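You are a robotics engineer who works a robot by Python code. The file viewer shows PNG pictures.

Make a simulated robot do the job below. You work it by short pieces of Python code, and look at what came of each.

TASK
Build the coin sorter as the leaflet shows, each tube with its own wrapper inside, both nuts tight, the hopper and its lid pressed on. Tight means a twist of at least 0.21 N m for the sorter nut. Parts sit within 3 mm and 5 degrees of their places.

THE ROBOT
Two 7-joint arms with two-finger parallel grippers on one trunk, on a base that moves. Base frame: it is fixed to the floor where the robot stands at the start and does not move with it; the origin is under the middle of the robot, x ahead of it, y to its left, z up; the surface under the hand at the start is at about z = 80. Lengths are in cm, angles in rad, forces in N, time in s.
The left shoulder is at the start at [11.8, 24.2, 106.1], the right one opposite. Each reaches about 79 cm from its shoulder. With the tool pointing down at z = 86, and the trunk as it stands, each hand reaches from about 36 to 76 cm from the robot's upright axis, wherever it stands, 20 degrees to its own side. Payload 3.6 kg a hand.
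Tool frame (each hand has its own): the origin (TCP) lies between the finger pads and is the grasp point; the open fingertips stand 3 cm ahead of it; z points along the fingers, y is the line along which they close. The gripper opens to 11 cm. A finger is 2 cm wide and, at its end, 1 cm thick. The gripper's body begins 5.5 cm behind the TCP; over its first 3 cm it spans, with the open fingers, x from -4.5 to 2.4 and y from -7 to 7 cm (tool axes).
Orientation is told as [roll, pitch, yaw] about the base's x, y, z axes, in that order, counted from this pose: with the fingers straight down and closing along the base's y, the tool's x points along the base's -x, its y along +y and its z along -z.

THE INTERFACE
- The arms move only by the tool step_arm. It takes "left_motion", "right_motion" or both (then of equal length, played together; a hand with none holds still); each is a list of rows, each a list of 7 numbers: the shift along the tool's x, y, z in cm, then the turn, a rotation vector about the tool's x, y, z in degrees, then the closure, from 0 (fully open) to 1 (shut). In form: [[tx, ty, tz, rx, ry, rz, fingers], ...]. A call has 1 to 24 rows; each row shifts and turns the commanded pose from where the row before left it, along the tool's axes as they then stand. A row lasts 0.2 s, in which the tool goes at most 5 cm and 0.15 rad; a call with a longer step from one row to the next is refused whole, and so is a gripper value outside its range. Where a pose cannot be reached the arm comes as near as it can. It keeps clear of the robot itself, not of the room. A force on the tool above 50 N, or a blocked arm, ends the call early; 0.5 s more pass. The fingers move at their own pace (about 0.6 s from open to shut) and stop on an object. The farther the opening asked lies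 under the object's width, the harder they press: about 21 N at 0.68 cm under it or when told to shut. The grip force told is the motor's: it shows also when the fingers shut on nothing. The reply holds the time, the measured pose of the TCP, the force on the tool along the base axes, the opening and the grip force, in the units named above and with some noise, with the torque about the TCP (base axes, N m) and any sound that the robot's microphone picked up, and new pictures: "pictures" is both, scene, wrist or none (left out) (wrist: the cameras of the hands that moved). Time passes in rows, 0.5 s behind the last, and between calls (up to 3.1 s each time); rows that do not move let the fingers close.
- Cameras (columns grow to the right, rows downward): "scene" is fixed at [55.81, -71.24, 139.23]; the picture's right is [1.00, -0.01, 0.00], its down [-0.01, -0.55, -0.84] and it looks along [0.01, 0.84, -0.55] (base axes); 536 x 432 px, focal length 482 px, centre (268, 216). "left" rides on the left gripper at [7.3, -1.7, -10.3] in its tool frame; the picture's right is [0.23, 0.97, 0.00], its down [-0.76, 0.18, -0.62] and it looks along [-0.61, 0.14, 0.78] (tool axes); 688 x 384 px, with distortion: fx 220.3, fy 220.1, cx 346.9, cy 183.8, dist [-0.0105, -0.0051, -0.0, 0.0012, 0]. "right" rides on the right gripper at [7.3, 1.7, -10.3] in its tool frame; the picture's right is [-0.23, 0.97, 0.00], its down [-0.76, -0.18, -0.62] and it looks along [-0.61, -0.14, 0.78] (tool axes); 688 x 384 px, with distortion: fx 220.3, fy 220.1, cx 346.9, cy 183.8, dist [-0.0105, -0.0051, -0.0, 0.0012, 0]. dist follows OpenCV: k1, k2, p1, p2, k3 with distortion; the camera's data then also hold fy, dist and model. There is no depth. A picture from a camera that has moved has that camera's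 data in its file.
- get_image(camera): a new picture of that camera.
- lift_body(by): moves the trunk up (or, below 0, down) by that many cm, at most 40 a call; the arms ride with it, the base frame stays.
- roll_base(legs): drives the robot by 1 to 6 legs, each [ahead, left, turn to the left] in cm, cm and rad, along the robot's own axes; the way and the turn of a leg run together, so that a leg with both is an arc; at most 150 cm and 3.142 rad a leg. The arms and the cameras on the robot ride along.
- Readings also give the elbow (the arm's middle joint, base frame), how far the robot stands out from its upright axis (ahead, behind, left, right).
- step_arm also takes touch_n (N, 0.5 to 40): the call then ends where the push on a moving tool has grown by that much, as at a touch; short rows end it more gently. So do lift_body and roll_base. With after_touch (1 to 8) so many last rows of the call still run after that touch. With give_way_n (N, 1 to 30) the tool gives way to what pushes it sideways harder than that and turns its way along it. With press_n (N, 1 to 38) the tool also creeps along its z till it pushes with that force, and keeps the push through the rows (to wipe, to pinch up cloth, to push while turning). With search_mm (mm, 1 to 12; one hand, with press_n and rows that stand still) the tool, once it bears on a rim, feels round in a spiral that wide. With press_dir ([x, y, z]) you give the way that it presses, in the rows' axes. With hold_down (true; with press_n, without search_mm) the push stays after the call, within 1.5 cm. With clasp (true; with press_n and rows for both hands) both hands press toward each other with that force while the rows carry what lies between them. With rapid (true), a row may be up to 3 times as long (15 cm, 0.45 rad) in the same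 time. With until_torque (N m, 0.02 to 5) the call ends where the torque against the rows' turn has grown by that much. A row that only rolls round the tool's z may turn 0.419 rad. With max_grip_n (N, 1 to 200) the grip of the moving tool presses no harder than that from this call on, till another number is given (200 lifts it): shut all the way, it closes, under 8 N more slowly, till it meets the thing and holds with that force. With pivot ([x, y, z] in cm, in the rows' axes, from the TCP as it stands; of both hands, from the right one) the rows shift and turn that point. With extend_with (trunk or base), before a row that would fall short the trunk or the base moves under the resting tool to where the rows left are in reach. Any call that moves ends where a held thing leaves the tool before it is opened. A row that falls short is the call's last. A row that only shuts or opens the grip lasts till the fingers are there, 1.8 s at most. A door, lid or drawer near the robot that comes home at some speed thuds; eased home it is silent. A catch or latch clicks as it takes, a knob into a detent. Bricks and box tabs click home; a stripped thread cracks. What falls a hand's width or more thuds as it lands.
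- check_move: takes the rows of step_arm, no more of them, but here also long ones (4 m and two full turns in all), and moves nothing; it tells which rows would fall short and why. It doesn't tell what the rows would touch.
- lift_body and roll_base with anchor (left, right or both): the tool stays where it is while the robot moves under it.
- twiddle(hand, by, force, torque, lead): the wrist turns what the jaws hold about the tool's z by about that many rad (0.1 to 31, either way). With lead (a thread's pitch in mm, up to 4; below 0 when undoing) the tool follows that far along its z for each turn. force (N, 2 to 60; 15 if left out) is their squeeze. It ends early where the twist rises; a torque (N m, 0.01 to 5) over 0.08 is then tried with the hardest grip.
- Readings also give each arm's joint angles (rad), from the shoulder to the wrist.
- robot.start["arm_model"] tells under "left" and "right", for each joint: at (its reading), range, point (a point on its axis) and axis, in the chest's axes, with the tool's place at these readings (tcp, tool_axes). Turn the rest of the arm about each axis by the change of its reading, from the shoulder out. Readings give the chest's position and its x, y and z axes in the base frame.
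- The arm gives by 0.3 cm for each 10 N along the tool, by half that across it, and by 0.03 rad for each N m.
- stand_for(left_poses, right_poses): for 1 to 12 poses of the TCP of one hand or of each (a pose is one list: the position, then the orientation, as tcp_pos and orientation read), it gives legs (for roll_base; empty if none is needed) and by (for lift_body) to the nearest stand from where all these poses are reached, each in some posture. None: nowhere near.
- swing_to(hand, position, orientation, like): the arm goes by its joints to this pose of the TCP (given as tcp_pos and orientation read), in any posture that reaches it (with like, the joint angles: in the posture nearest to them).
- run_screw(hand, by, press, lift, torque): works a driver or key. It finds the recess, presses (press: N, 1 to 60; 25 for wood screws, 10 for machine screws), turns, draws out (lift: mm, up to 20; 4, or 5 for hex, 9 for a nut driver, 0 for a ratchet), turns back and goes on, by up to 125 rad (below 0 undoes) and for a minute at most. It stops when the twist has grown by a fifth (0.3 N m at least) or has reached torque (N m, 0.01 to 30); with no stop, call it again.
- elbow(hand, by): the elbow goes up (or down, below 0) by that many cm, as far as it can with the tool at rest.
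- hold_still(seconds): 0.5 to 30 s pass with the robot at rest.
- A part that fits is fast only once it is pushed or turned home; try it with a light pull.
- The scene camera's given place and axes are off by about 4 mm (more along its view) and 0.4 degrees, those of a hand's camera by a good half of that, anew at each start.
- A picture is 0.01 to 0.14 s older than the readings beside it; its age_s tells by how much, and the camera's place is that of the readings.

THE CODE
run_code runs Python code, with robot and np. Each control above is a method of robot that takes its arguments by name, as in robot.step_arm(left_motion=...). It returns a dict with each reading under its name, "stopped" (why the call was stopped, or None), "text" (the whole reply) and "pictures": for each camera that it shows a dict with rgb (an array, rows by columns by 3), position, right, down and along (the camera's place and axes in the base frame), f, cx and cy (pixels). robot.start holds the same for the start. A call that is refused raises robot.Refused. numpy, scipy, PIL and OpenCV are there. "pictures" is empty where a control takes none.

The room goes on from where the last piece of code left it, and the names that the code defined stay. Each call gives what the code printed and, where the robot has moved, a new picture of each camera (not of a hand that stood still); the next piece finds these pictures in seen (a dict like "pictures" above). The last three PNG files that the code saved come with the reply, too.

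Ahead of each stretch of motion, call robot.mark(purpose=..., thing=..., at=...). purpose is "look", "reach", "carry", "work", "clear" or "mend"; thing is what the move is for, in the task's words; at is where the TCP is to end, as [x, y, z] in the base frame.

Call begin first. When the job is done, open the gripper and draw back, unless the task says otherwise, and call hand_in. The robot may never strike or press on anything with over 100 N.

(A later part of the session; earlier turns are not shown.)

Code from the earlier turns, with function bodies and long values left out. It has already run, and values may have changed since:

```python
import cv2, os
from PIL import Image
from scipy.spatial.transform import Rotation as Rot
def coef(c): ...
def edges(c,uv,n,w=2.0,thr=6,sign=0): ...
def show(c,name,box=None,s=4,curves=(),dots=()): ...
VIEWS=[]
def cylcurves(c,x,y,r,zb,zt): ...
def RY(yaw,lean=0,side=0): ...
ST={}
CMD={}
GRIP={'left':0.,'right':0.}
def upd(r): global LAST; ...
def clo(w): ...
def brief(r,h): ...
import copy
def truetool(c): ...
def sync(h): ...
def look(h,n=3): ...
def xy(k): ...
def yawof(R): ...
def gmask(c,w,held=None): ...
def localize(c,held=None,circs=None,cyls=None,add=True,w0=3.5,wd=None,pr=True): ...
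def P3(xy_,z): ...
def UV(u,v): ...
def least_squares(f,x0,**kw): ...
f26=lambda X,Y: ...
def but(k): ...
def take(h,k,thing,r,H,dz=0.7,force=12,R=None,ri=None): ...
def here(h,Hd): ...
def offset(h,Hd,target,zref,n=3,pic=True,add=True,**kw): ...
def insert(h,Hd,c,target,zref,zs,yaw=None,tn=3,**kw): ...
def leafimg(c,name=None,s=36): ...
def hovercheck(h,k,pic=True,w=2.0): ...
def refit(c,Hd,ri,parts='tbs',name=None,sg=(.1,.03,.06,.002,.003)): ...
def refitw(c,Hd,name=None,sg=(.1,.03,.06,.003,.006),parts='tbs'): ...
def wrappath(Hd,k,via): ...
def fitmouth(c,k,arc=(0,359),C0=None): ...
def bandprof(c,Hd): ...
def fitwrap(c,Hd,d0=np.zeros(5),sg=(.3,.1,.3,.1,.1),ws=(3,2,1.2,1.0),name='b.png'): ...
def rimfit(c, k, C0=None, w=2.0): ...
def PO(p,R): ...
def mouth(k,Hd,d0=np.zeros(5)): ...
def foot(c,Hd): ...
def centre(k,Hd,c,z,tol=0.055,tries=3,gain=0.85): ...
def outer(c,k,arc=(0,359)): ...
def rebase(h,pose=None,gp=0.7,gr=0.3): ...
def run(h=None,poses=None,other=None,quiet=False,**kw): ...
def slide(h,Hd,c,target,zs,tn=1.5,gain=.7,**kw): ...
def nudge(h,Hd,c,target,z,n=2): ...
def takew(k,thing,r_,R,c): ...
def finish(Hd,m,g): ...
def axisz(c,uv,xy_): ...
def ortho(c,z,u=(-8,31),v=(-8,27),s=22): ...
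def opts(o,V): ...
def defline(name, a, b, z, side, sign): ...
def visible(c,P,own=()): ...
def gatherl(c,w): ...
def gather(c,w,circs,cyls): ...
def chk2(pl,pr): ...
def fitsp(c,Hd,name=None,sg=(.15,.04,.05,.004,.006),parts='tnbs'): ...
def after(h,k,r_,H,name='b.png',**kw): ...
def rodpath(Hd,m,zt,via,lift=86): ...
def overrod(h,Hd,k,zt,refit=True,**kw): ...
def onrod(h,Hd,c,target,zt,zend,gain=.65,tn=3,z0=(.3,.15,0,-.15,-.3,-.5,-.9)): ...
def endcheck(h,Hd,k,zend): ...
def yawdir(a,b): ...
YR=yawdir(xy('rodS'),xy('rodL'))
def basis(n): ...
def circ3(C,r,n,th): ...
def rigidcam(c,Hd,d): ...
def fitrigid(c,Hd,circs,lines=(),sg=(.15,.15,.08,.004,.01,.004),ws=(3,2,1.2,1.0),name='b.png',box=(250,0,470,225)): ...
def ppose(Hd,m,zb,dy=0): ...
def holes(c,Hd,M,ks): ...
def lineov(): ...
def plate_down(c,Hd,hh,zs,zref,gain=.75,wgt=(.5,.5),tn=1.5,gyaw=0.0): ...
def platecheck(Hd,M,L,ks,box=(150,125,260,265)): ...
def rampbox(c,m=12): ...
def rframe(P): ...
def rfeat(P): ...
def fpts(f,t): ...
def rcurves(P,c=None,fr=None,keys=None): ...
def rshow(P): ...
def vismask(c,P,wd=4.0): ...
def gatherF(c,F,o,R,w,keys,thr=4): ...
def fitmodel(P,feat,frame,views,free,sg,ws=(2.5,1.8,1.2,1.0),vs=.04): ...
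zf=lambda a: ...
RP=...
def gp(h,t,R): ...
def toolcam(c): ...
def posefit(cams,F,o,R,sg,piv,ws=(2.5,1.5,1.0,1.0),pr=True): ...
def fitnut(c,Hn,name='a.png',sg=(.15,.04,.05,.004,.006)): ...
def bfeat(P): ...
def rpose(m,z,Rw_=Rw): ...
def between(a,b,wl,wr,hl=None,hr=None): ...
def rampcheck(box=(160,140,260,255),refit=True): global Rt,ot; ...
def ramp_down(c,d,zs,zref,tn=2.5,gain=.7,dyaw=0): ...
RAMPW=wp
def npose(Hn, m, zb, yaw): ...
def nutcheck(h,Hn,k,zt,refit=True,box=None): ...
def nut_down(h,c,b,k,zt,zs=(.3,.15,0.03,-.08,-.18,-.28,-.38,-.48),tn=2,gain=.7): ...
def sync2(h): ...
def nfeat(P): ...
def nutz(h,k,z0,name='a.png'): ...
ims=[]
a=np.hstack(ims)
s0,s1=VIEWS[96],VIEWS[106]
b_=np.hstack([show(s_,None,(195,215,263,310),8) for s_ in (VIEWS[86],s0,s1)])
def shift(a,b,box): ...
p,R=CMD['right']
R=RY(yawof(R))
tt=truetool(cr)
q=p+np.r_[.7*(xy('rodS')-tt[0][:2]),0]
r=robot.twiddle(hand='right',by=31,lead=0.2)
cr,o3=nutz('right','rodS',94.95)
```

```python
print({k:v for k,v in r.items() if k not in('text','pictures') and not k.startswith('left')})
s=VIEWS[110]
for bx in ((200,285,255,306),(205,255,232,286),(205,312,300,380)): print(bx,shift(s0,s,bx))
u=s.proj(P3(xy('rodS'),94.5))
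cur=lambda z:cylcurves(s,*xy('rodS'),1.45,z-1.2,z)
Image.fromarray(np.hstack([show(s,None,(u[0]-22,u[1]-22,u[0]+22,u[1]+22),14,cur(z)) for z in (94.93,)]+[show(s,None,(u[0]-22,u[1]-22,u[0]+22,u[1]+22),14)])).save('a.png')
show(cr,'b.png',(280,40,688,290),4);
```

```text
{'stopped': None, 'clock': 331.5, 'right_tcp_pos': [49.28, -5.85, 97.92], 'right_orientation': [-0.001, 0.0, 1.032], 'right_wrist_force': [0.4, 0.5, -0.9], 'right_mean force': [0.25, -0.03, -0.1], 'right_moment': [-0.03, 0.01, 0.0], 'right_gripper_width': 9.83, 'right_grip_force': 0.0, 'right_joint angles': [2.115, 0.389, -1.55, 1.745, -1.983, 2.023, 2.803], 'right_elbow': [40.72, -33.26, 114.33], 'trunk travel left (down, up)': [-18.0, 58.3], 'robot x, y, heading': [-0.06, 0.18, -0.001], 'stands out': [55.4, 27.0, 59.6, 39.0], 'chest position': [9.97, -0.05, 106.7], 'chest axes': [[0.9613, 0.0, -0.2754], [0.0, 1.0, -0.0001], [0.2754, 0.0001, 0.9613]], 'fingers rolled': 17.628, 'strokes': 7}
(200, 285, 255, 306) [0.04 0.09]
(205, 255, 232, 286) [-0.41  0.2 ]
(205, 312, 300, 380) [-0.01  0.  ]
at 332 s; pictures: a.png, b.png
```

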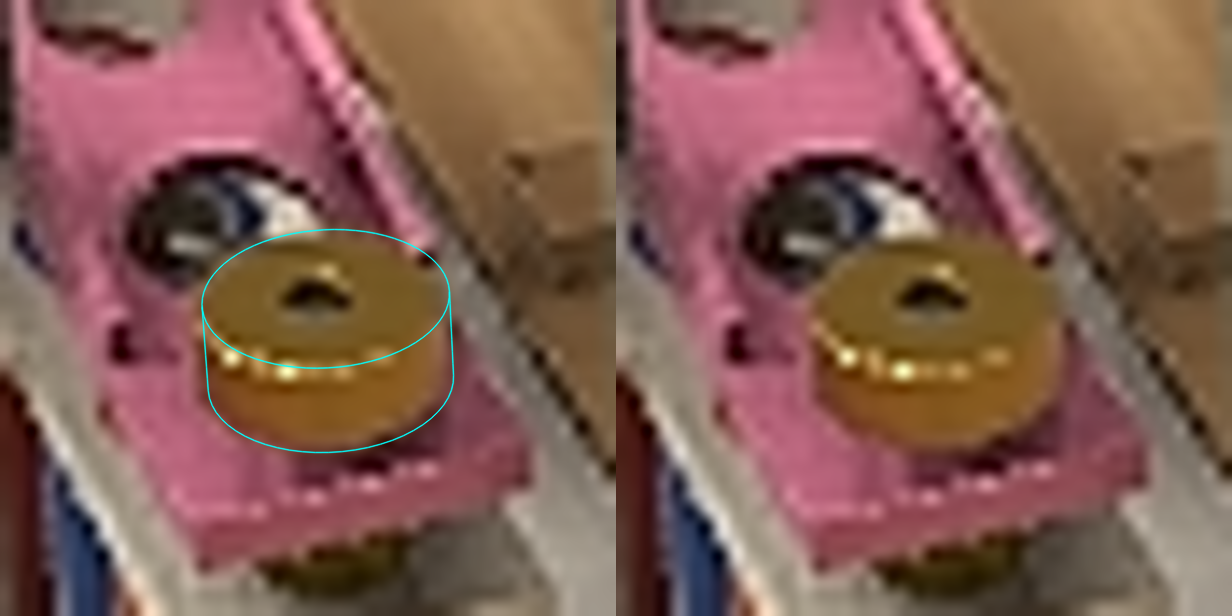

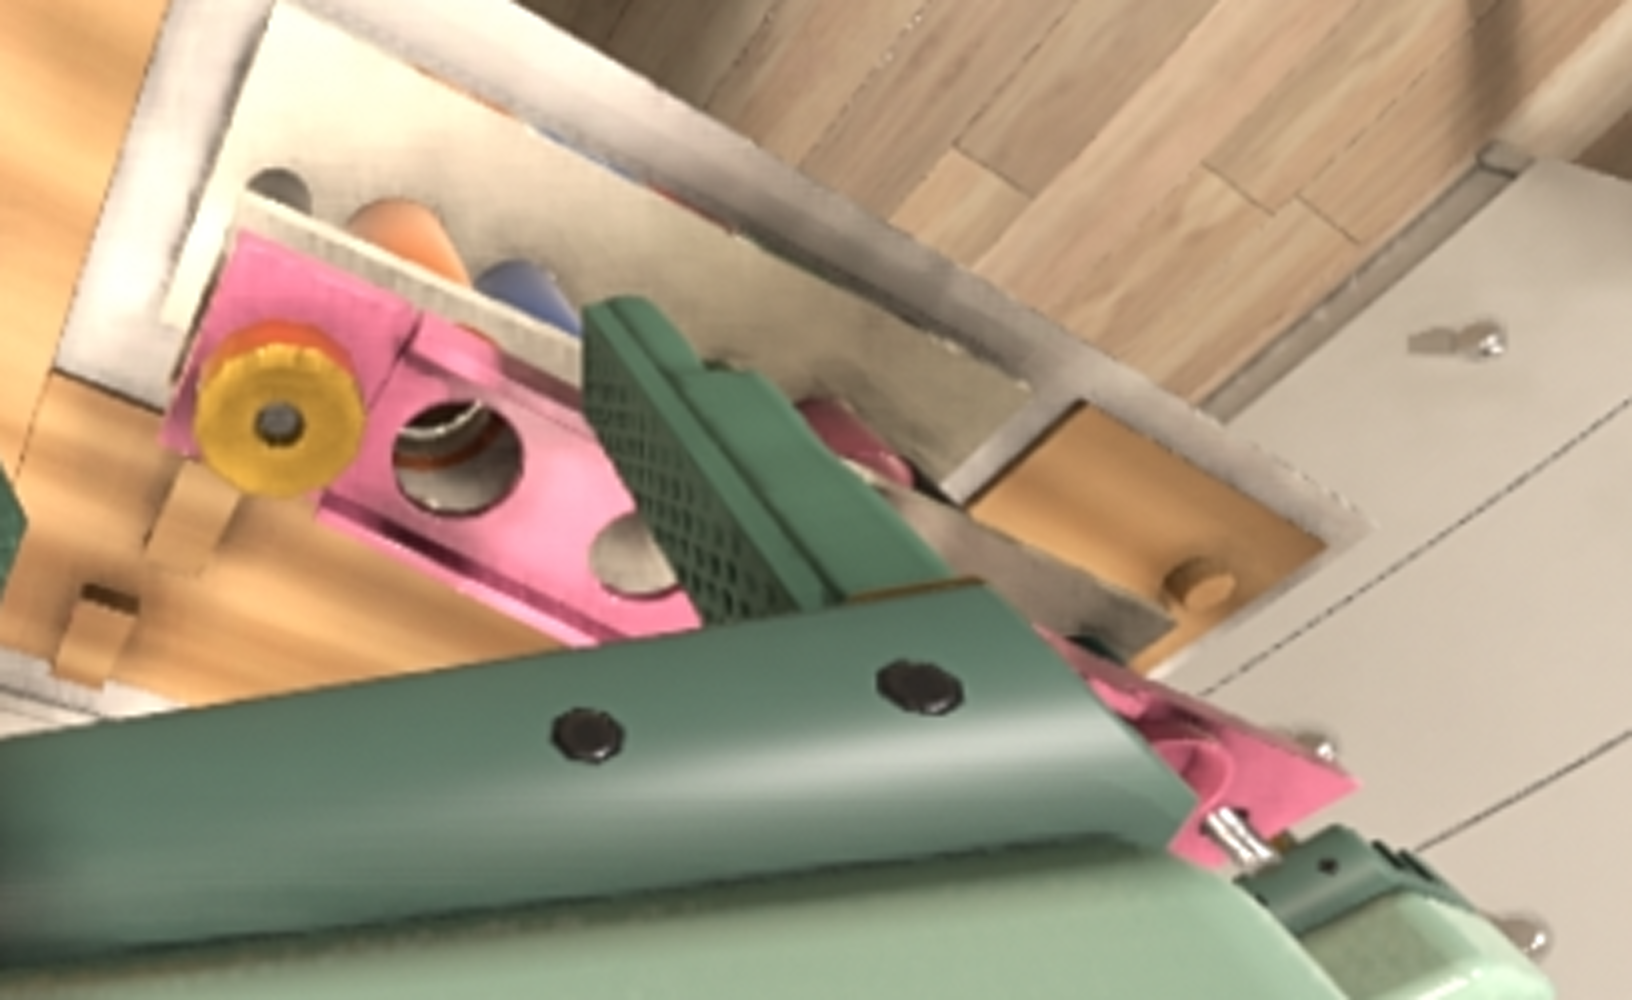

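```python
def roll(h,deg,g,step=23.5,ease=True,dz=0,**kw):
    n=max(int(np.ceil(abs(deg)/step+(1 if ease else 0))),1); v=np.ones(n)
    if ease and n>=3: v[[0,-1]]=.5
    v=v/v.sum(); rows=[[0,0,float(dz*a),0,0,float(deg*a),float(g)] for a in v]
    y0=LAST[h+'_joint angles'][6]; r=robot.step_arm(**{h+'_motion':rows},**kw); upd(r); sync(h); GRIP[h]=g
    p,R=CMD[h]
    if r['stopped'] or 'press_n' in kw: CMD[h]=(np.r_[p[:2],ST[h][0][2]],RY(yawof(ST[h][1])))
    else: CMD[h]=(p+R[:,2]*dz,R@Rot.from_euler('z',deg,degrees=True).as_matrix())
    brief(r,h); print('j7',y0,'->',LAST[h+'_joint angles'][6]); return r
tt=truetool(cr); CMD['right']=(.5*(tt[0]+ST['right'][0]),RY(yawof(ST['right'][1])))
robot.mark(purpose='work',thing='nut on the short rod',at=[*xy('rodS'),97.42])
r=roll('right',-(305-yawof(CMD['right'][1])),clo(3.8))
p,R=CMD['right']; q=P3(xy('rodS'),97.42)
r=run('right',[(p+(q-p)*[1,1,.4],R,clo(3.8)),(q,R,clo(3.8))])
cr,o3=nutz('right','rodS',94.9)
```

```text
right t 334.4 pos [49.23 -5.92 97.89] err [-0.05 -0.04 -0.07] rot err [0.07 0.2  0.27] F [0.3, -0.2, 0.0] M [-0.01, 0.01, -0.01] w 3.8 g 0.1  
j7 2.803 -> -1.428
right t 335.0 pos [49.43 -5.82 97.38] err [ 0.05  0.01 -0.04] rot err [ 0.05  0.2  -0.07] F [-0.2, -0.2, -0.3] M [0.02, 0.01, 0.0] w 3.8 g 0.1  
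loc R 111 d [ 0.01 -0.01 -0.06] sd [0.03  0.032 0.037] {'mm_near': (15, 0.15), 'mm_end': (40, 0.12), 'mm_far': (10, 0.28), 'rm_near': (6, 0.15), 'rm_far': (25, 0.15), 'rm_end': (20, 0.18), 'b00': (40, 0.13), 'b01': (40, 0.2), 'b02': (40, 0.12), 'b03': (40, 0.13)}
d [-0.045 -0.017  0.086] [-0.  0.  0.] sd [0.012 0.018 0.037] [0.06 0.06 0.06] [('top', 36, 0.44), ('hole', 37, 0.3)]
ramp rodS u,v -0.005 -0.092 underside 92.64
ramp rodL u,v -0.005 0.015 underside 95.6
nut top [49.335 -5.854 94.986] scene [49.375 -5.836 94.924] tool [49.426 -5.782 97.428] tool-nut [0.091 0.072 2.442]
at 335 s; pictures: scene, right, a.png
```

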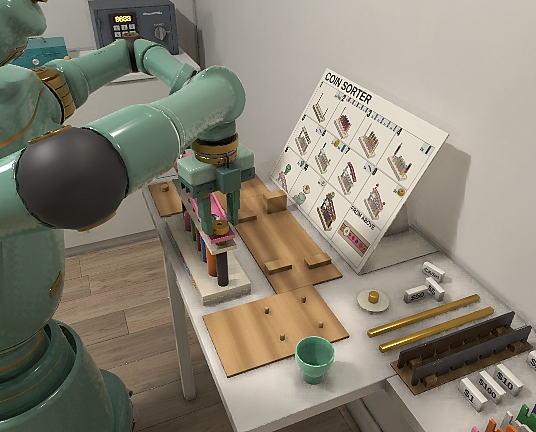

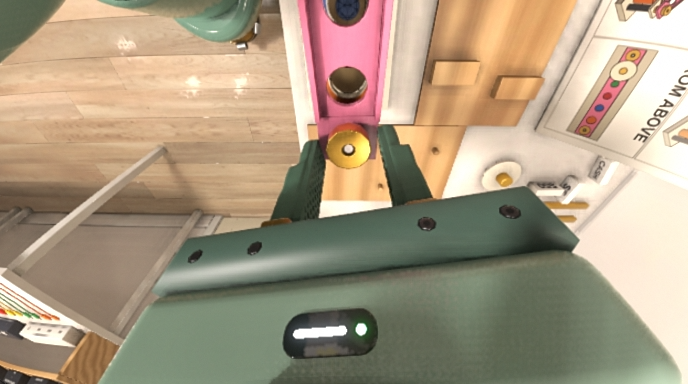

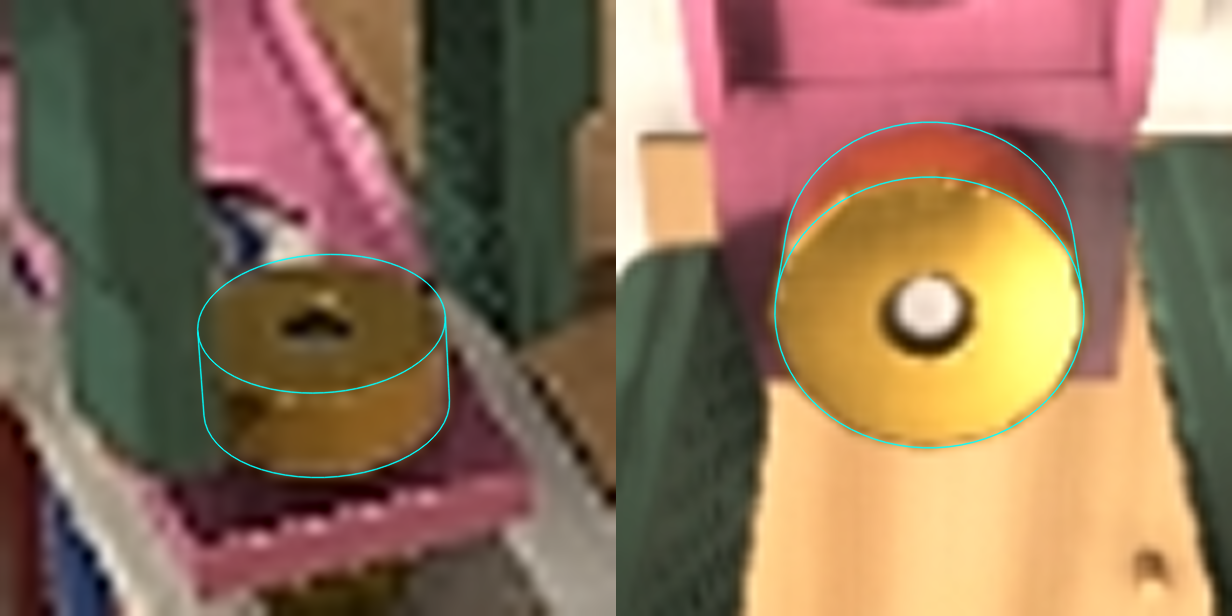

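```python
p,R=CMD['right']; q=p+[-.05,-.04,-.02]
run('right',[(q,R,1.0)],max_grip_n=200)
r=roll('right',130,1.0,step=5.5,ease=False,dz=.03,until_torque=.12)
r=robot.hold_still(seconds=.5); upd(r); print(r['right_moment'],r.get('right_mean force'),r['right_gripper_width'],[k for k in r if 'sound' in k or 'mean' in k])
```

```text
right t 335.6 pos [49.36 -5.83 97.38] err [ 0.03  0.05 -0.02] rot err [0.09 0.08 0.02] F [0.2, 0.2, 1.2] M [0.02, -0.03, 0.05] w 2.92 g 21.9  
right t 339.4 pos [49.28 -5.93 97.48] err [-0.05 -0.05  0.  ] rot err [0.09 0.2  0.  ] F [-3.1, 0.9, 1.1] M [-0.02, -0.01, -0.14] w 2.71 g 21.7 STOP stopped in row 15 (right hand): the torque grew by the amount asked; the commanded pose is now the measured one
j7 -1.415 -> -0.176
[-0.02, -0.01, 0.04] [-2.33, -0.2, 1.52] 2.71 ['left_mean force', 'right_mean force']
at 340 s; pictures: scene, right
```

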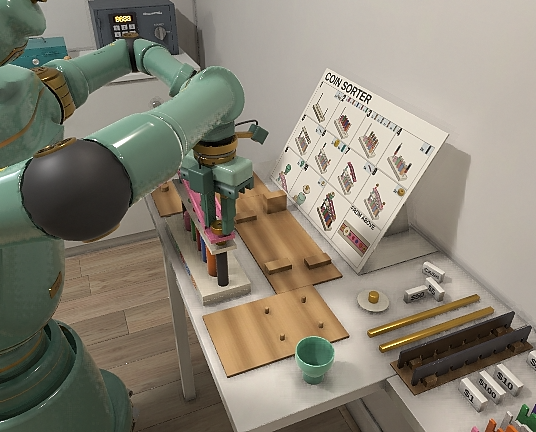

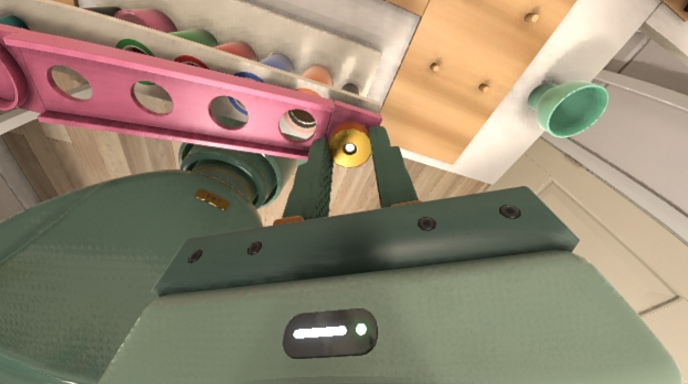

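```python
def fingcur(tt,w,z=3.0):
    p,R=tt; out=[]
    for q in (-1,1):
        a,b=q*w/2,q*(w/2+1)
        out.append(p+np.array([[-1,a,z],[1,a,z],[1,b,z],[-1,b,z],[-1,a,z]])@R.T)
        for x in (-1,1):
            for y in (a,b): out.append(p+np.array([[x,y,z],[x,y,1]])@R.T)
    return out
cr=look('right',6); tt=localize(cr); s=look('scene',10); print(tt[0])
ims=[]
for sv,cv_,w in ((104,103,2.84),(112,111,3.8),(s.id,cr.id,2.71)):
    s_=VIEWS[sv]; u=s_.proj(P3(xy('rodS'),94.8)); bx=(u[0]-20,u[1]-18,u[0]+20,u[1]+18)
    ims.append(np.vstack([cv2.resize(show(s_,None,bx,14,fingcur(truetool(VIEWS[cv_]),w)),(560,504)),cv2.resize(show(s_,None,bx,14),(560,504))]))
Image.fromarray(np.hstack(ims)).save('a.png')
Image.fromarray(np.hstack([show(cr,None,(290,100,410,190),7,fingcur(tt,2.71)+rcurves(RP,cr,RAMPW,keys=['rail_on','rail_in','rail_of','rail_if'])),show(cr,None,(290,100,410,190),7)])).save('b.png')
```

```text
loc R 113 d [-0.01 -0.02 -0.01] sd [0.029 0.035 0.051] {'b_end0': (7, 0.17), 'rm_near': (26, 0.31), 'rm_left': (23, 0.09), 'rm_end': (38, 0.08)}
[49.287 -5.906 97.476]
at 340 s; pictures: a.png, b.png
```

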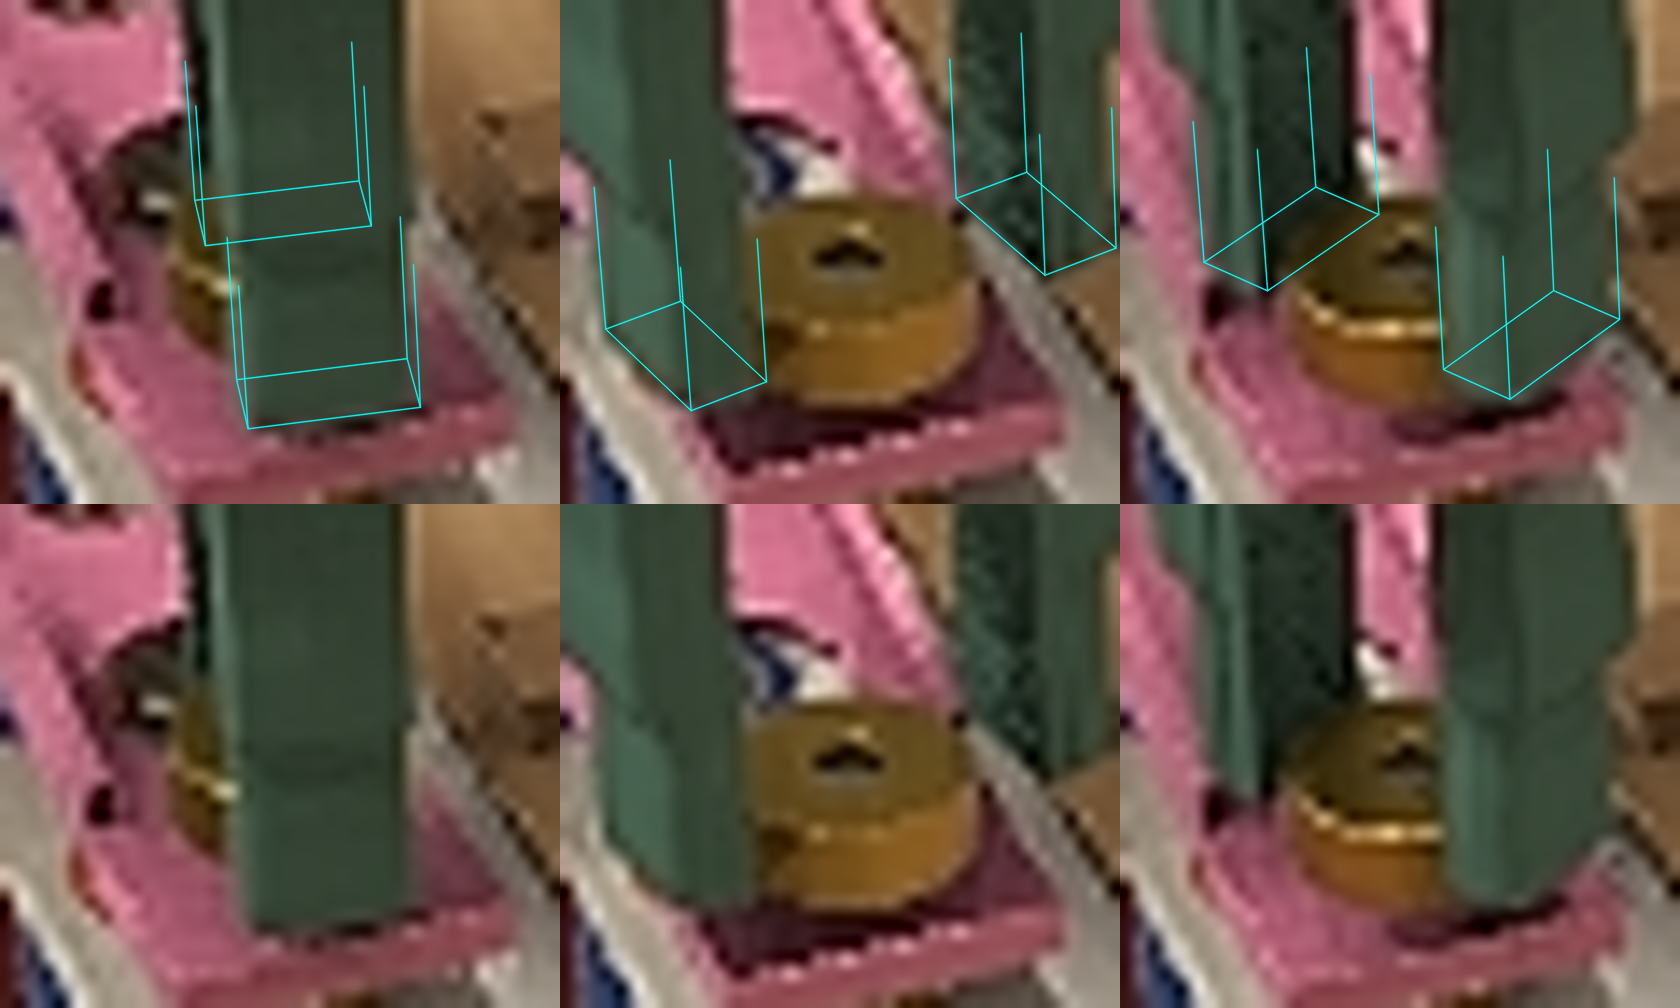

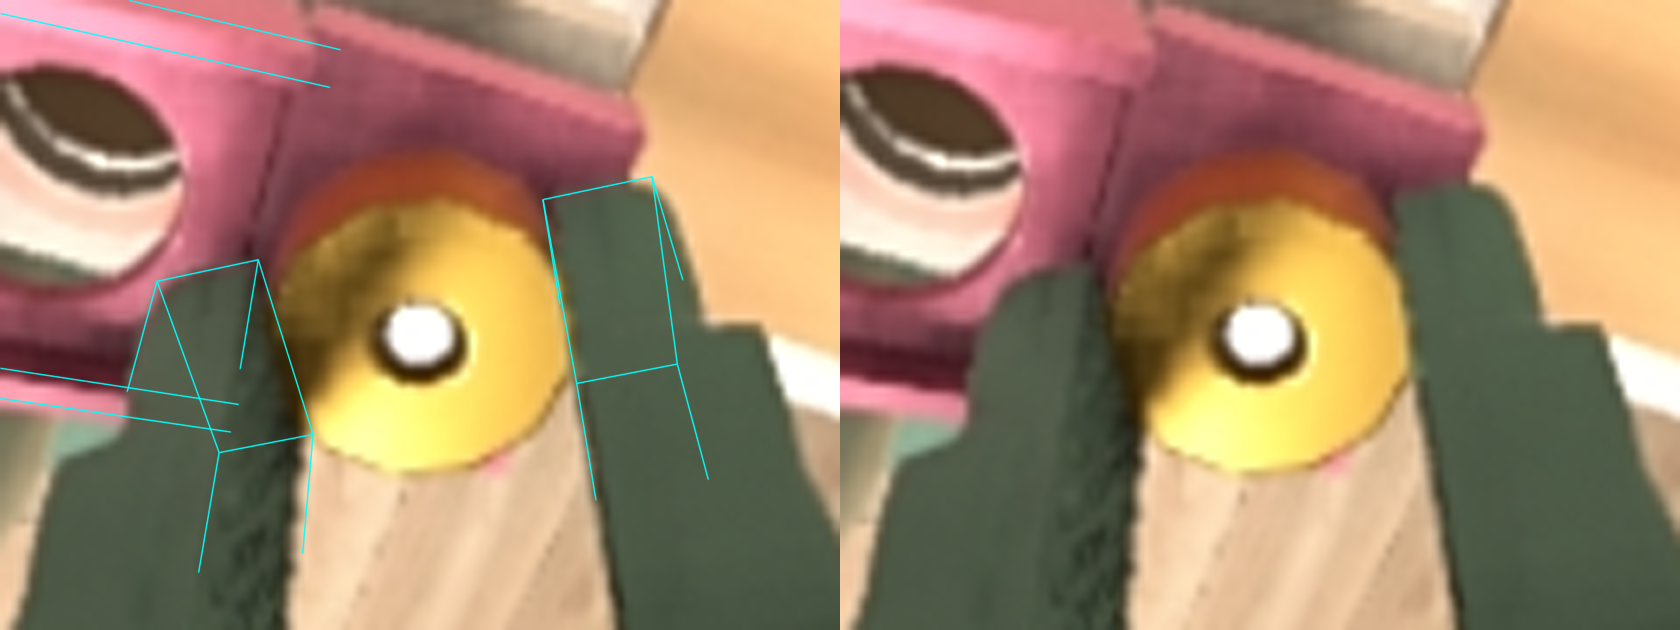

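```python
YU=YR-90  # fingers along the row
g=clo(3.6); p=.5*(tt[0]+ST['right'][0]); CMD['right']=(p,RY(yawof(ST['right'][1]))); y0=yawof(CMD['right'][1]); print(y0,YU)
q=P3(xy('rodS'),97.03)
ps=[(p+[0,0,.05],RY(y0),g),(P3(xy('rodS'),97.55),RY(y0-8),g),(P3(xy('rodS'),97.55),RY(YU+14.5),g),(q,RY(YU+14),g)]
robot.mark(purpose='work',thing='nut on the short rod',at=q.tolist())
r=run('right',ps,touch_n=6)
cr,o3=nutz('right','rodS',94.9)
```

```text
-126.45247293736242 -156.63244858516623
right t 341.3 pos [49.47 -5.91 96.97] err [ 0.09 -0.07 -0.06] rot err [ 0.17  0.31 -0.16] F [-0.3, 0.4, 0.9] M [0.01, 0.0, 0.01] w 3.61 g 0.1  
loc R 115 d [-0.07  0.07  0.03] sd [0.025 0.026 0.024] {'nutL': (20, 0.16), 'b_end0': (14, 0.08), 'b_end1': (4, 0.36), 'rm_near': (36, 0.18), 'rm_left': (30, 0.11), 'rm_end': (27, 0.15)}
d [-0.006 -0.011  0.173] [ 0. -0. -0.] sd [0.017 0.011 0.034] [0.06 0.06 0.06] [('top', 35, 0.38), ('hole', 35, 0.18)]
ramp rodS u,v 0.013 -0.127 underside 92.7
ramp rodL u,v 0.009 -0.013 underside 95.69
nut top [49.374 -5.847 95.073] scene [49.356 -5.839 94.984] tool [49.364 -5.878 96.993] tool-nut [-0.01  -0.031  1.919]
at 341 s; pictures: scene, right, a.png
```

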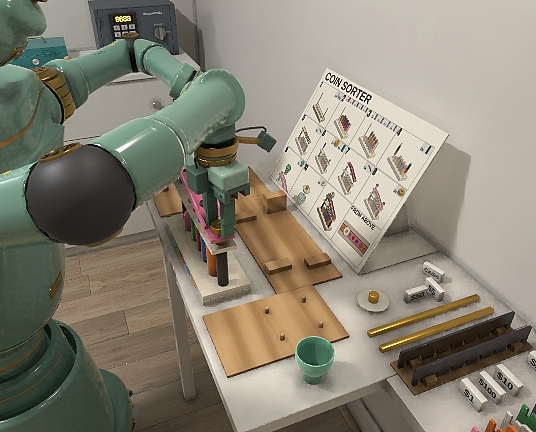

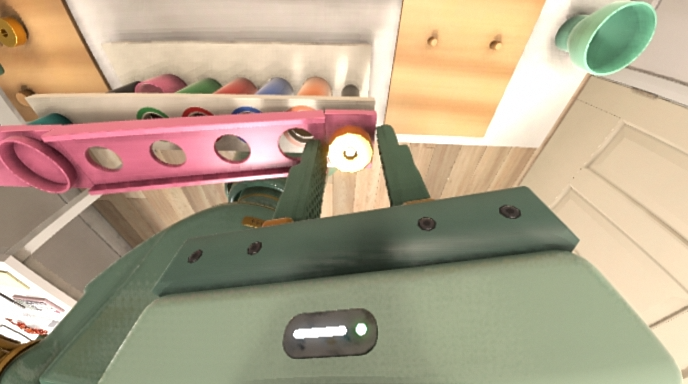

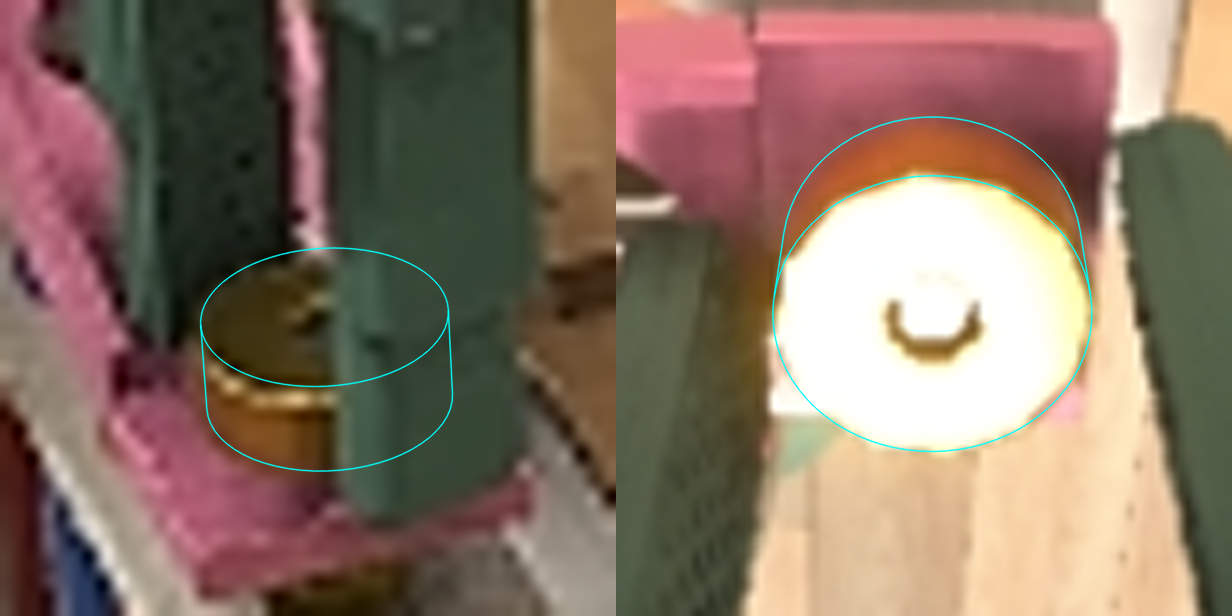

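```python
p,R=CMD['right']
r=run('right',[(p,R,1.0)]*2,max_grip_n=200); m0=r['right_moment'][2]
r=roll('right',26,1.0,step=1.6,ease=False,until_torque=float(np.clip(.28+m0,.15,.34)))
print(r['stopped'],[l for l in r['text'].split('\n') if 'sound' in l.lower() or 'heard' in l.lower()])
```

```text
right t 342.1 pos [49.45 -5.91 96.98] err [ 0.07 -0.07 -0.05] rot err [ 0.16  0.32 -0.14] F [0.4, -0.9, 0.1] M [0.04, 0.0, -0.01] w 2.84 g 20.9  
right t 347.4 pos [49.49 -5.96 96.94] err [ 0.11 -0.13 -0.09] rot err [-0.06 -0.22 -0.07] F [1.4, -1.2, 1.5] M [0.01, -0.03, 0.0] w 2.83 g 21.0  
j7 0.11 -> 0.564
None []
at 347 s; pictures: scene, right
```

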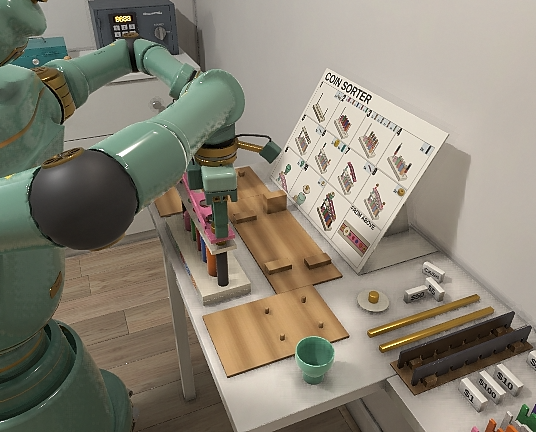

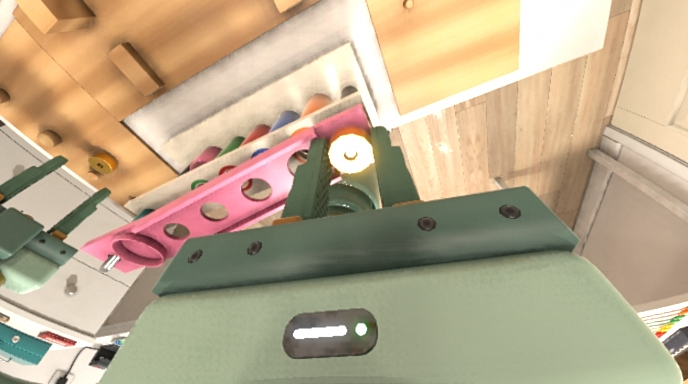

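```python
cr=look('right',5); tt=localize(cr); print(tt[0],ST['right'][0]); p,R=CMD['right']
off=.5*(tt[0]+ST['right'][0])-p; q=P3(xy('rodS'),97.62)-.6*off
r=run('right',[(p,R,clo(3.5)),(q,R,clo(3.5)),(q,R,clo(3.5))])
cr,o3=nutz('right','rodS',94.95)
```

```text
loc R 117 d [-0.09  0.08  0.01] sd [0.023 0.025 0.017] {'nutL': (46, 0.32), 'mm_near': (34, 0.2), 'rm_near': (35, 0.22), 'rm_left': (40, 0.19), 'rm_end': (12, 0.17), 'b00': (31, 0.07), 'b01': (4, 0.03), 'b10': (24, 0.55), 'b11': (33, 0.11), 'b12': (40, 0.17), 'b13': (40, 0.33)}
[49.424 -5.86  96.982] [49.489 -5.962 96.94 ]
right t 348.4 pos [49.32 -5.83 97.5 ] err [-0.01 -0.04 -0.17] rot err [-0.01  0.32 -0.08] F [-0.3, 0.1, 0.0] M [0.0, 0.02, 0.03] w 3.53 g 0.0  
loc R 118 d [ 0.02  0.02 -0.06] sd [0.029 0.026 0.017] {'nutL': (48, 0.42), 'mm_near': (31, 0.22), 'rm_near': (34, 0.28), 'rm_left': (40, 0.15), 'rm_end': (11, 0.14), 'b00': (17, 0.16), 'b10': (25, 0.43), 'b11': (37, 0.17), 'b12': (40, 0.16), 'b13': (40, 0.35)}
d [-0.004 -0.018  0.1  ] [-0.  0. -0.] sd [0.019 0.009 0.035] [0.06 0.06 0.06] [('top', 37, 0.29), ('hole', 34, 0.12)]
ramp rodS u,v -0.063 -0.07 underside 92.78
ramp rodL u,v -0.062 0.067 underside 95.74
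nut top [49.377 -5.854 95.05 ] scene [49.368 -5.839 94.909] tool [49.346 -5.848 97.553] tool-nut [-0.03   0.006  2.503]
at 348 s; pictures: scene, right, a.png
```

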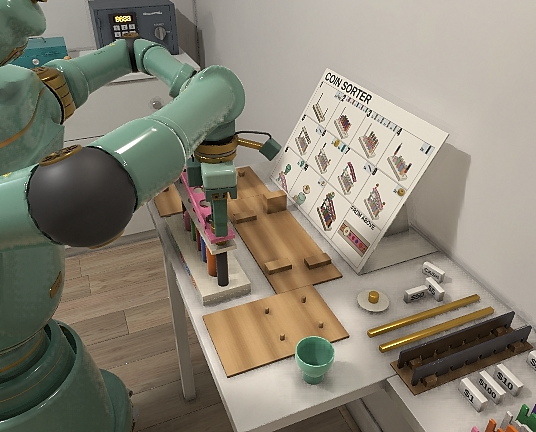

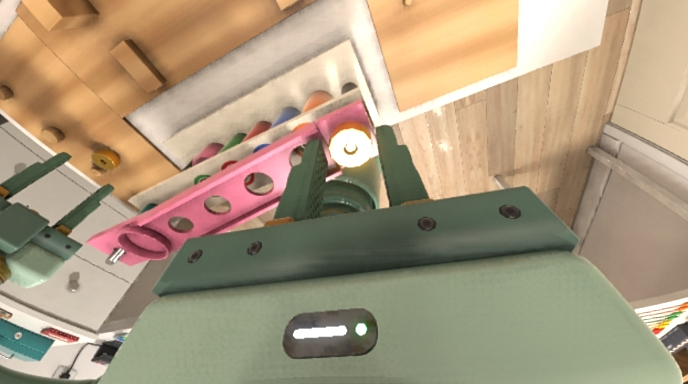

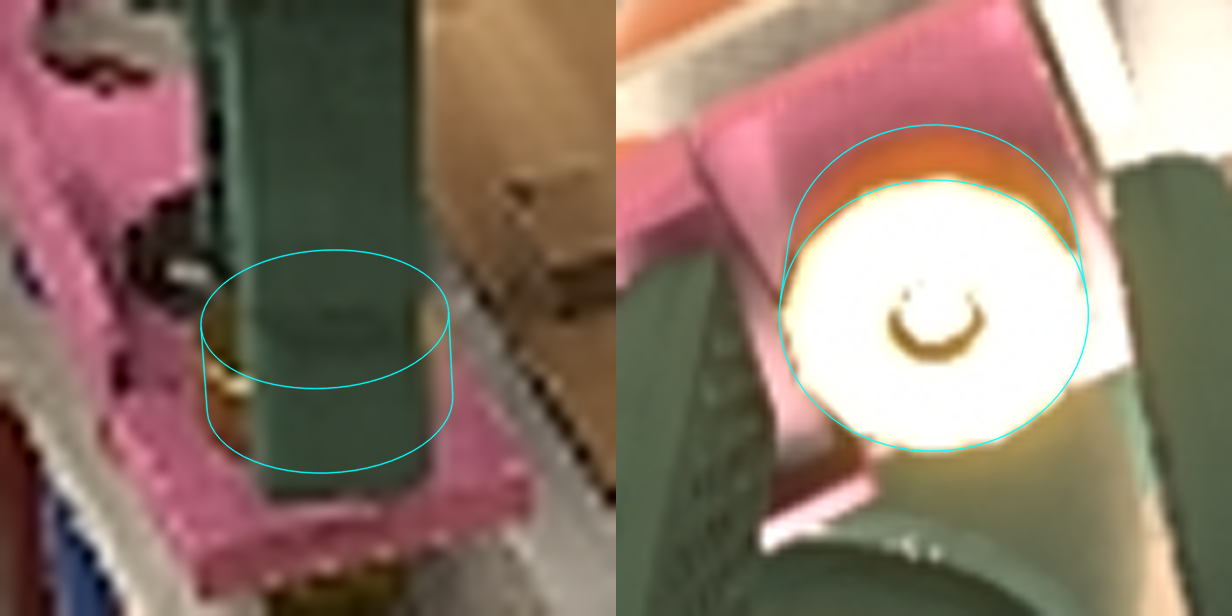

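```python
p,R=CMD['right']; q=p+[.02,0,.04]
r=run('right',[(q,R,1.0)],max_grip_n=14)
r=roll('right',130,1.0,step=12,until_torque=.1)
cr,o3=nutz('right','rodS',94.95)
```

```text
right t 349.2 pos [49.31 -5.85 97.52] err [-0.04 -0.06 -0.19] rot err [-0.14  0.26 -0.19] F [-1.5, -0.5, -0.2] M [-0.01, 0.01, -0.07] w 2.85 g 11.6  
right t 350.3 pos [49.29 -5.87 97.5 ] err [-0.06 -0.08  0.  ] rot err [-0.11  0.32 -0.  ] F [0.9, 0.6, -0.1] M [0.03, -0.01, 0.02] w 2.78 g 10.8 STOP stopped in row 3 (right hand): the torque grew by the amount asked; the commanded pose is now the measured one
j7 0.552 -> 0.764
loc R 120 d [-0.01  0.08 -0.13] sd [0.022 0.025 0.025] {'nutL': (47, 0.37), 'b_end1': (7, 0.31), 'mm_near': (36, 0.19), 'mm_far': (6, 0.16), 'rm_left': (40, 0.11), 'b00': (40, 0.08), 'b01': (22, 0.1), 'b03': (5, 0.12), 'b10': (15, 0.59), 'b11': (36, 0.26), 'b12': (40, 0.16), 'b13': (40, 0.17)}
d [-0.01  -0.034  0.143] [-0. -0. -0.] sd [0.018 0.01  0.035] [0.06 0.06 0.06] [('top', 24, 0.27), ('hole', 38, 0.1)]
ramp rodS u,v -0.124 -0.107 underside 92.88
ramp rodL u,v -0.117 0.075 underside 95.78
nut top [49.37  -5.871 95.093] scene [49.364 -5.837 95.047] tool [49.32  -5.868 97.641] tool-nut [-0.051  0.003  2.548]
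at 350 s; pictures: scene, right, a.png
```

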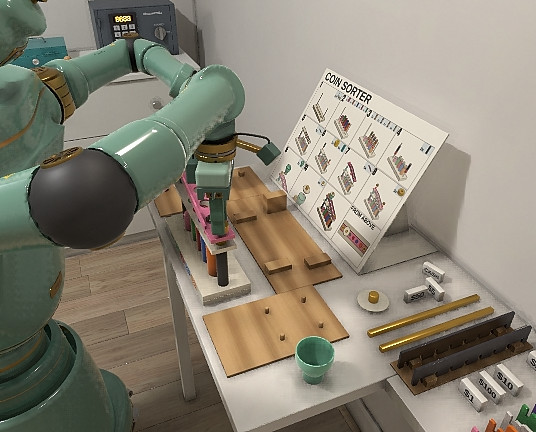

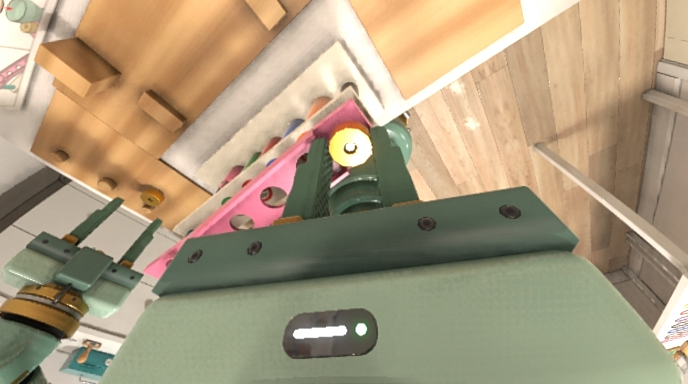

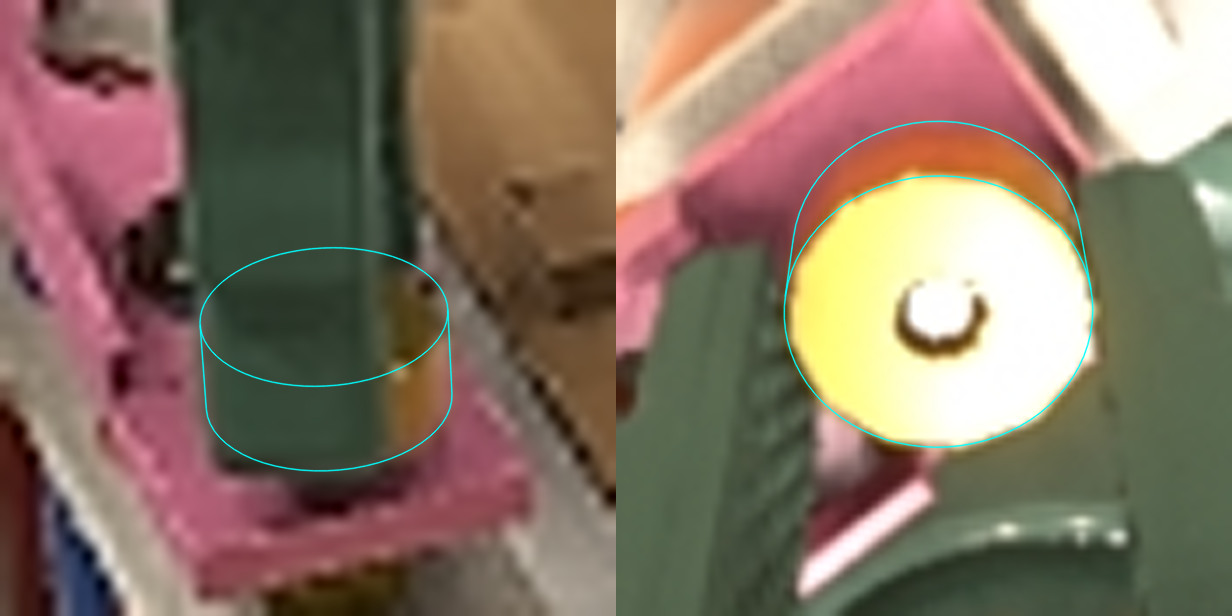

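```python
p,R=CMD['right']; q=p+[.06,.03,.15]
r=run('right',[(p,R,clo(3.4)),(q,R,clo(3.4)),(q,R,clo(3.4)),(q,R,1.0),(q,R,1.0)],max_grip_n=14)
r=roll('right',118,1.0,step=9,until_torque=.16)
r=robot.hold_still(seconds=.5); upd(r); print(r['right_moment'],r.get('right_mean force'),r['right_gripper_width'])
cr,o3=nutz('right','rodS',94.95)
```

```text
right t 351.9 pos [49.4  -5.92 97.73] err [-0.02 -0.16  0.09] rot err [-0.13  0.37  0.09] F [0.9, -1.3, 1.4] M [-0.03, -0.07, 0.06] w 2.77 g 11.9  
right t 356.4 pos [49.32 -5.91 97.62] err [-0.1  -0.15 -0.03] rot err [0.09 0.32 0.16] F [-2.3, 0.8, 0.7] M [0.03, 0.04, 0.03] w 2.93 g 12.5  
j7 0.754 -> 2.766
[0.01, 0.04, -0.01] [-2.26, 0.77, 1.12] 2.9
loc R 122 d [-0.01  0.08 -0.12] sd [0.037 0.035 0.032] {'b_end1': (9, 0.12), 'mm_end': (36, 0.25), 'rm_near': (40, 0.17), 'rm_far': (40, 0.12), 'rm_end': (30, 0.1)}
d [-0.02   0.001 -0.161] [ 0. -0.  0.] sd [0.015 0.016 0.039] [0.06 0.06 0.06] [('top', 24, 0.65), ('hole', 40, 0.28)]
ramp rodS u,v -0.1 -0.104 underside 92.82
ramp rodL u,v -0.103 -0.193 underside 95.8
nut top [49.36  -5.836 94.789] scene [49.372 -5.837 94.959] tool [49.314 -5.924 97.769] tool-nut [-0.046 -0.088  2.979]
at 357 s; pictures: scene, right, a.png
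```

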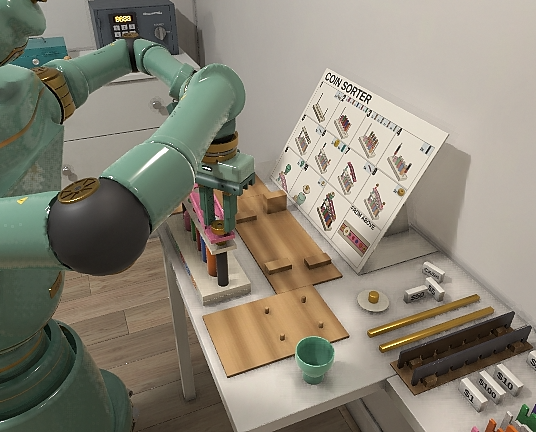

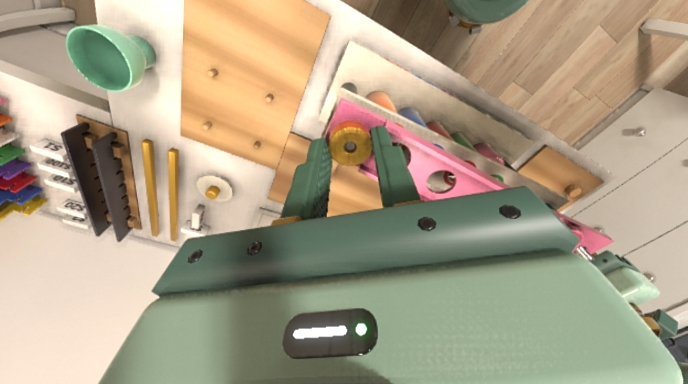

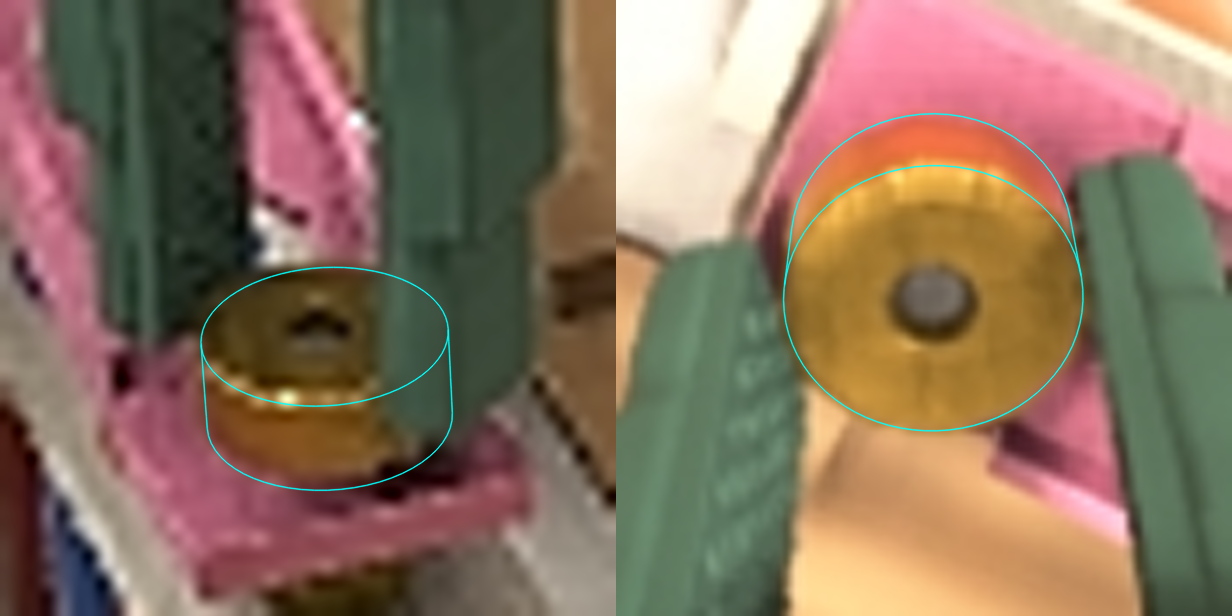

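```python
def nutphase(c,k,z,r=1.44):
    F=nfeat(None); coef(c)
    o3,_=posefit([(c,['top','hole'])],F,P3(xy(k),z),np.eye(3),(.05,.05,.1,.001,.001,.001),[0,0,0],ws=(2.5,1.5,1.2),pr=False)
    t=np.linspace(0,1,180,endpoint=False); P=o3+fpts(F['top'],t); ok=vismask(c,P); uv=c.proj(P); tg=c.proj(o3+fpts(F['top'],t+1e-4))-uv; n=np.stack([tg[:,1],-tg[:,0]],-1); n/=np.linalg.norm(n,axis=1,keepdims=True)
    m,g,b=edges(c,uv,n,1.8,4); ok&=g; Q=np.array([c.onz(q,o3[2]) for q in m[ok]])[:,:2]-o3[:2]; th=np.arctan2(Q[:,1],Q[:,0]); rr=np.hypot(*Q.T)
    A=np.stack([np.ones_like(th)]+[f(j*th) for j in (1,2,3,12) for f in (np.cos,np.sin)],1); x=least_squares(lambda x:A@x-rr,np.r_[r,np.zeros(8)],loss='soft_l1',f_scale=.01).x
    s_=60; gx=np.arange(-2,2,1/s_); X,Y=np.meshgrid(gx,-gx); uv=c.proj(np.stack([o3[0]+X,o3[1]+Y,o3[2]+0*X],-1)).astype(np.float32); im=cv2.remap(c.rgb,uv[...,0],uv[...,1],cv2.INTER_CUBIC)
    ph=np.degrees(np.arctan2(x[8],x[7]))/12%30
    print(c.id,'corner phase',round(ph,1),'amp',round(np.hypot(x[7],x[8]),3),'n',ok.sum(),'hand yaw',round(yawof(truetool(c)[1]),1)); return im
ims=[nutphase(VIEWS[i],'rodS',z) for i,z in ((99,95.55),(101,95.4),(103,95.4),(105,95.35),(109,94.95),(111,94.95),(113,94.95),(115,94.95),(117,94.95),(118,94.95),(120,94.95),(122,94.95))]
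ims=[cv2.resize(i,(400,400)) for i in ims]
Image.fromarray(np.vstack([np.hstack(ims[i:i+4]) for i in (0,4,8)])).save('a.png')
```

```text
Traceback (most recent call last):
  File "code156", line 3, in nutphase
    o3,_=posefit([(c,['top','hole'])],F,P3(xy(k),z),np.eye(3),(.05,.05,.1,.001,.001,.001),[0,0,0],ws=(2.5,1.5,1.2),pr=False)
         ~~~~~~~^^^^^^^^^^^^^^^^^^^^^^^^^^^^^^^^^^^^^^^^^^^^^^^^^^^^^^^^^^^^^^^^^^^^^^^^^^^^^^^^^^^^^^^^^^^^^^^^^^^^^^^^^^^^
  File "code129", line 16, in posefit
    s=least_squares(f,d,x_scale=sg); d=s.x
  File "code33", line 5, in least_squares
    return _ls(f,np.where(np.abs(x0)<1e-6,0.,x0),**kw)
  File "code129", line 15, in f
    return info if det else np.r_[np.concatenate(res),d/sg]
                                  ~~~~~~~~~~~~~~^^^^^
ValueError: need at least one array to concatenate
at 357 s; pictures: none, as the robot has not moved
```

```python
def vw(i,w):
    c=VIEWS[i]; coef(c); q=copy.copy(c); q.mask=gmask(c,w+.25); return q
ims=[nutphase(vw(i,w),'rodS',z) for i,z,w in ((99,95.55,2.9),(101,95.4,2.84),(103,95.4,2.84),(105,95.35,4.4),(109,94.95,9.8),(111,94.95,3.8),(113,94.95,2.8),(115,94.95,3.6),(117,94.95,2.84),(118,94.95,3.5),(120,94.95,2.8),(122,94.95,2.9))]
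ims=[cv2.resize(i,(400,400)) for i in ims]
Image.fromarray(np.vstack([np.hstack(ims[i:i+4]) for i in (0,4,8)])).save('a.png')
```

```text
99 corner phase 7.4 amp 0.026 n 126 hand yaw -0.0
101 corner phase 9.9 amp 0.023 n 119 hand yaw 5.2
103 corner phase 14.2 amp 0.022 n 119 hand yaw 12.0
105 corner phase 29.6 amp 0.017 n 178 hand yaw 179.2
109 corner phase 21.1 amp 0.021 n 174 hand yaw 59.2
111 corner phase 21.6 amp 0.021 n 178 hand yaw -55.0
113 corner phase 0.9 amp 0.021 n 123 hand yaw -126.4
115 corner phase 1.2 amp 0.022 n 170 hand yaw -142.8
117 corner phase 25.2 amp 0.02 n 118 hand yaw -168.7
118 corner phase 24.6 amp 0.02 n 170 hand yaw -168.8
120 corner phase 24.9 amp 0.023 n 125 hand yaw 178.7
122 corner phase 22.9 amp 0.019 n 136 hand yaw 60.8
at 357 s; pictures: a.png
```

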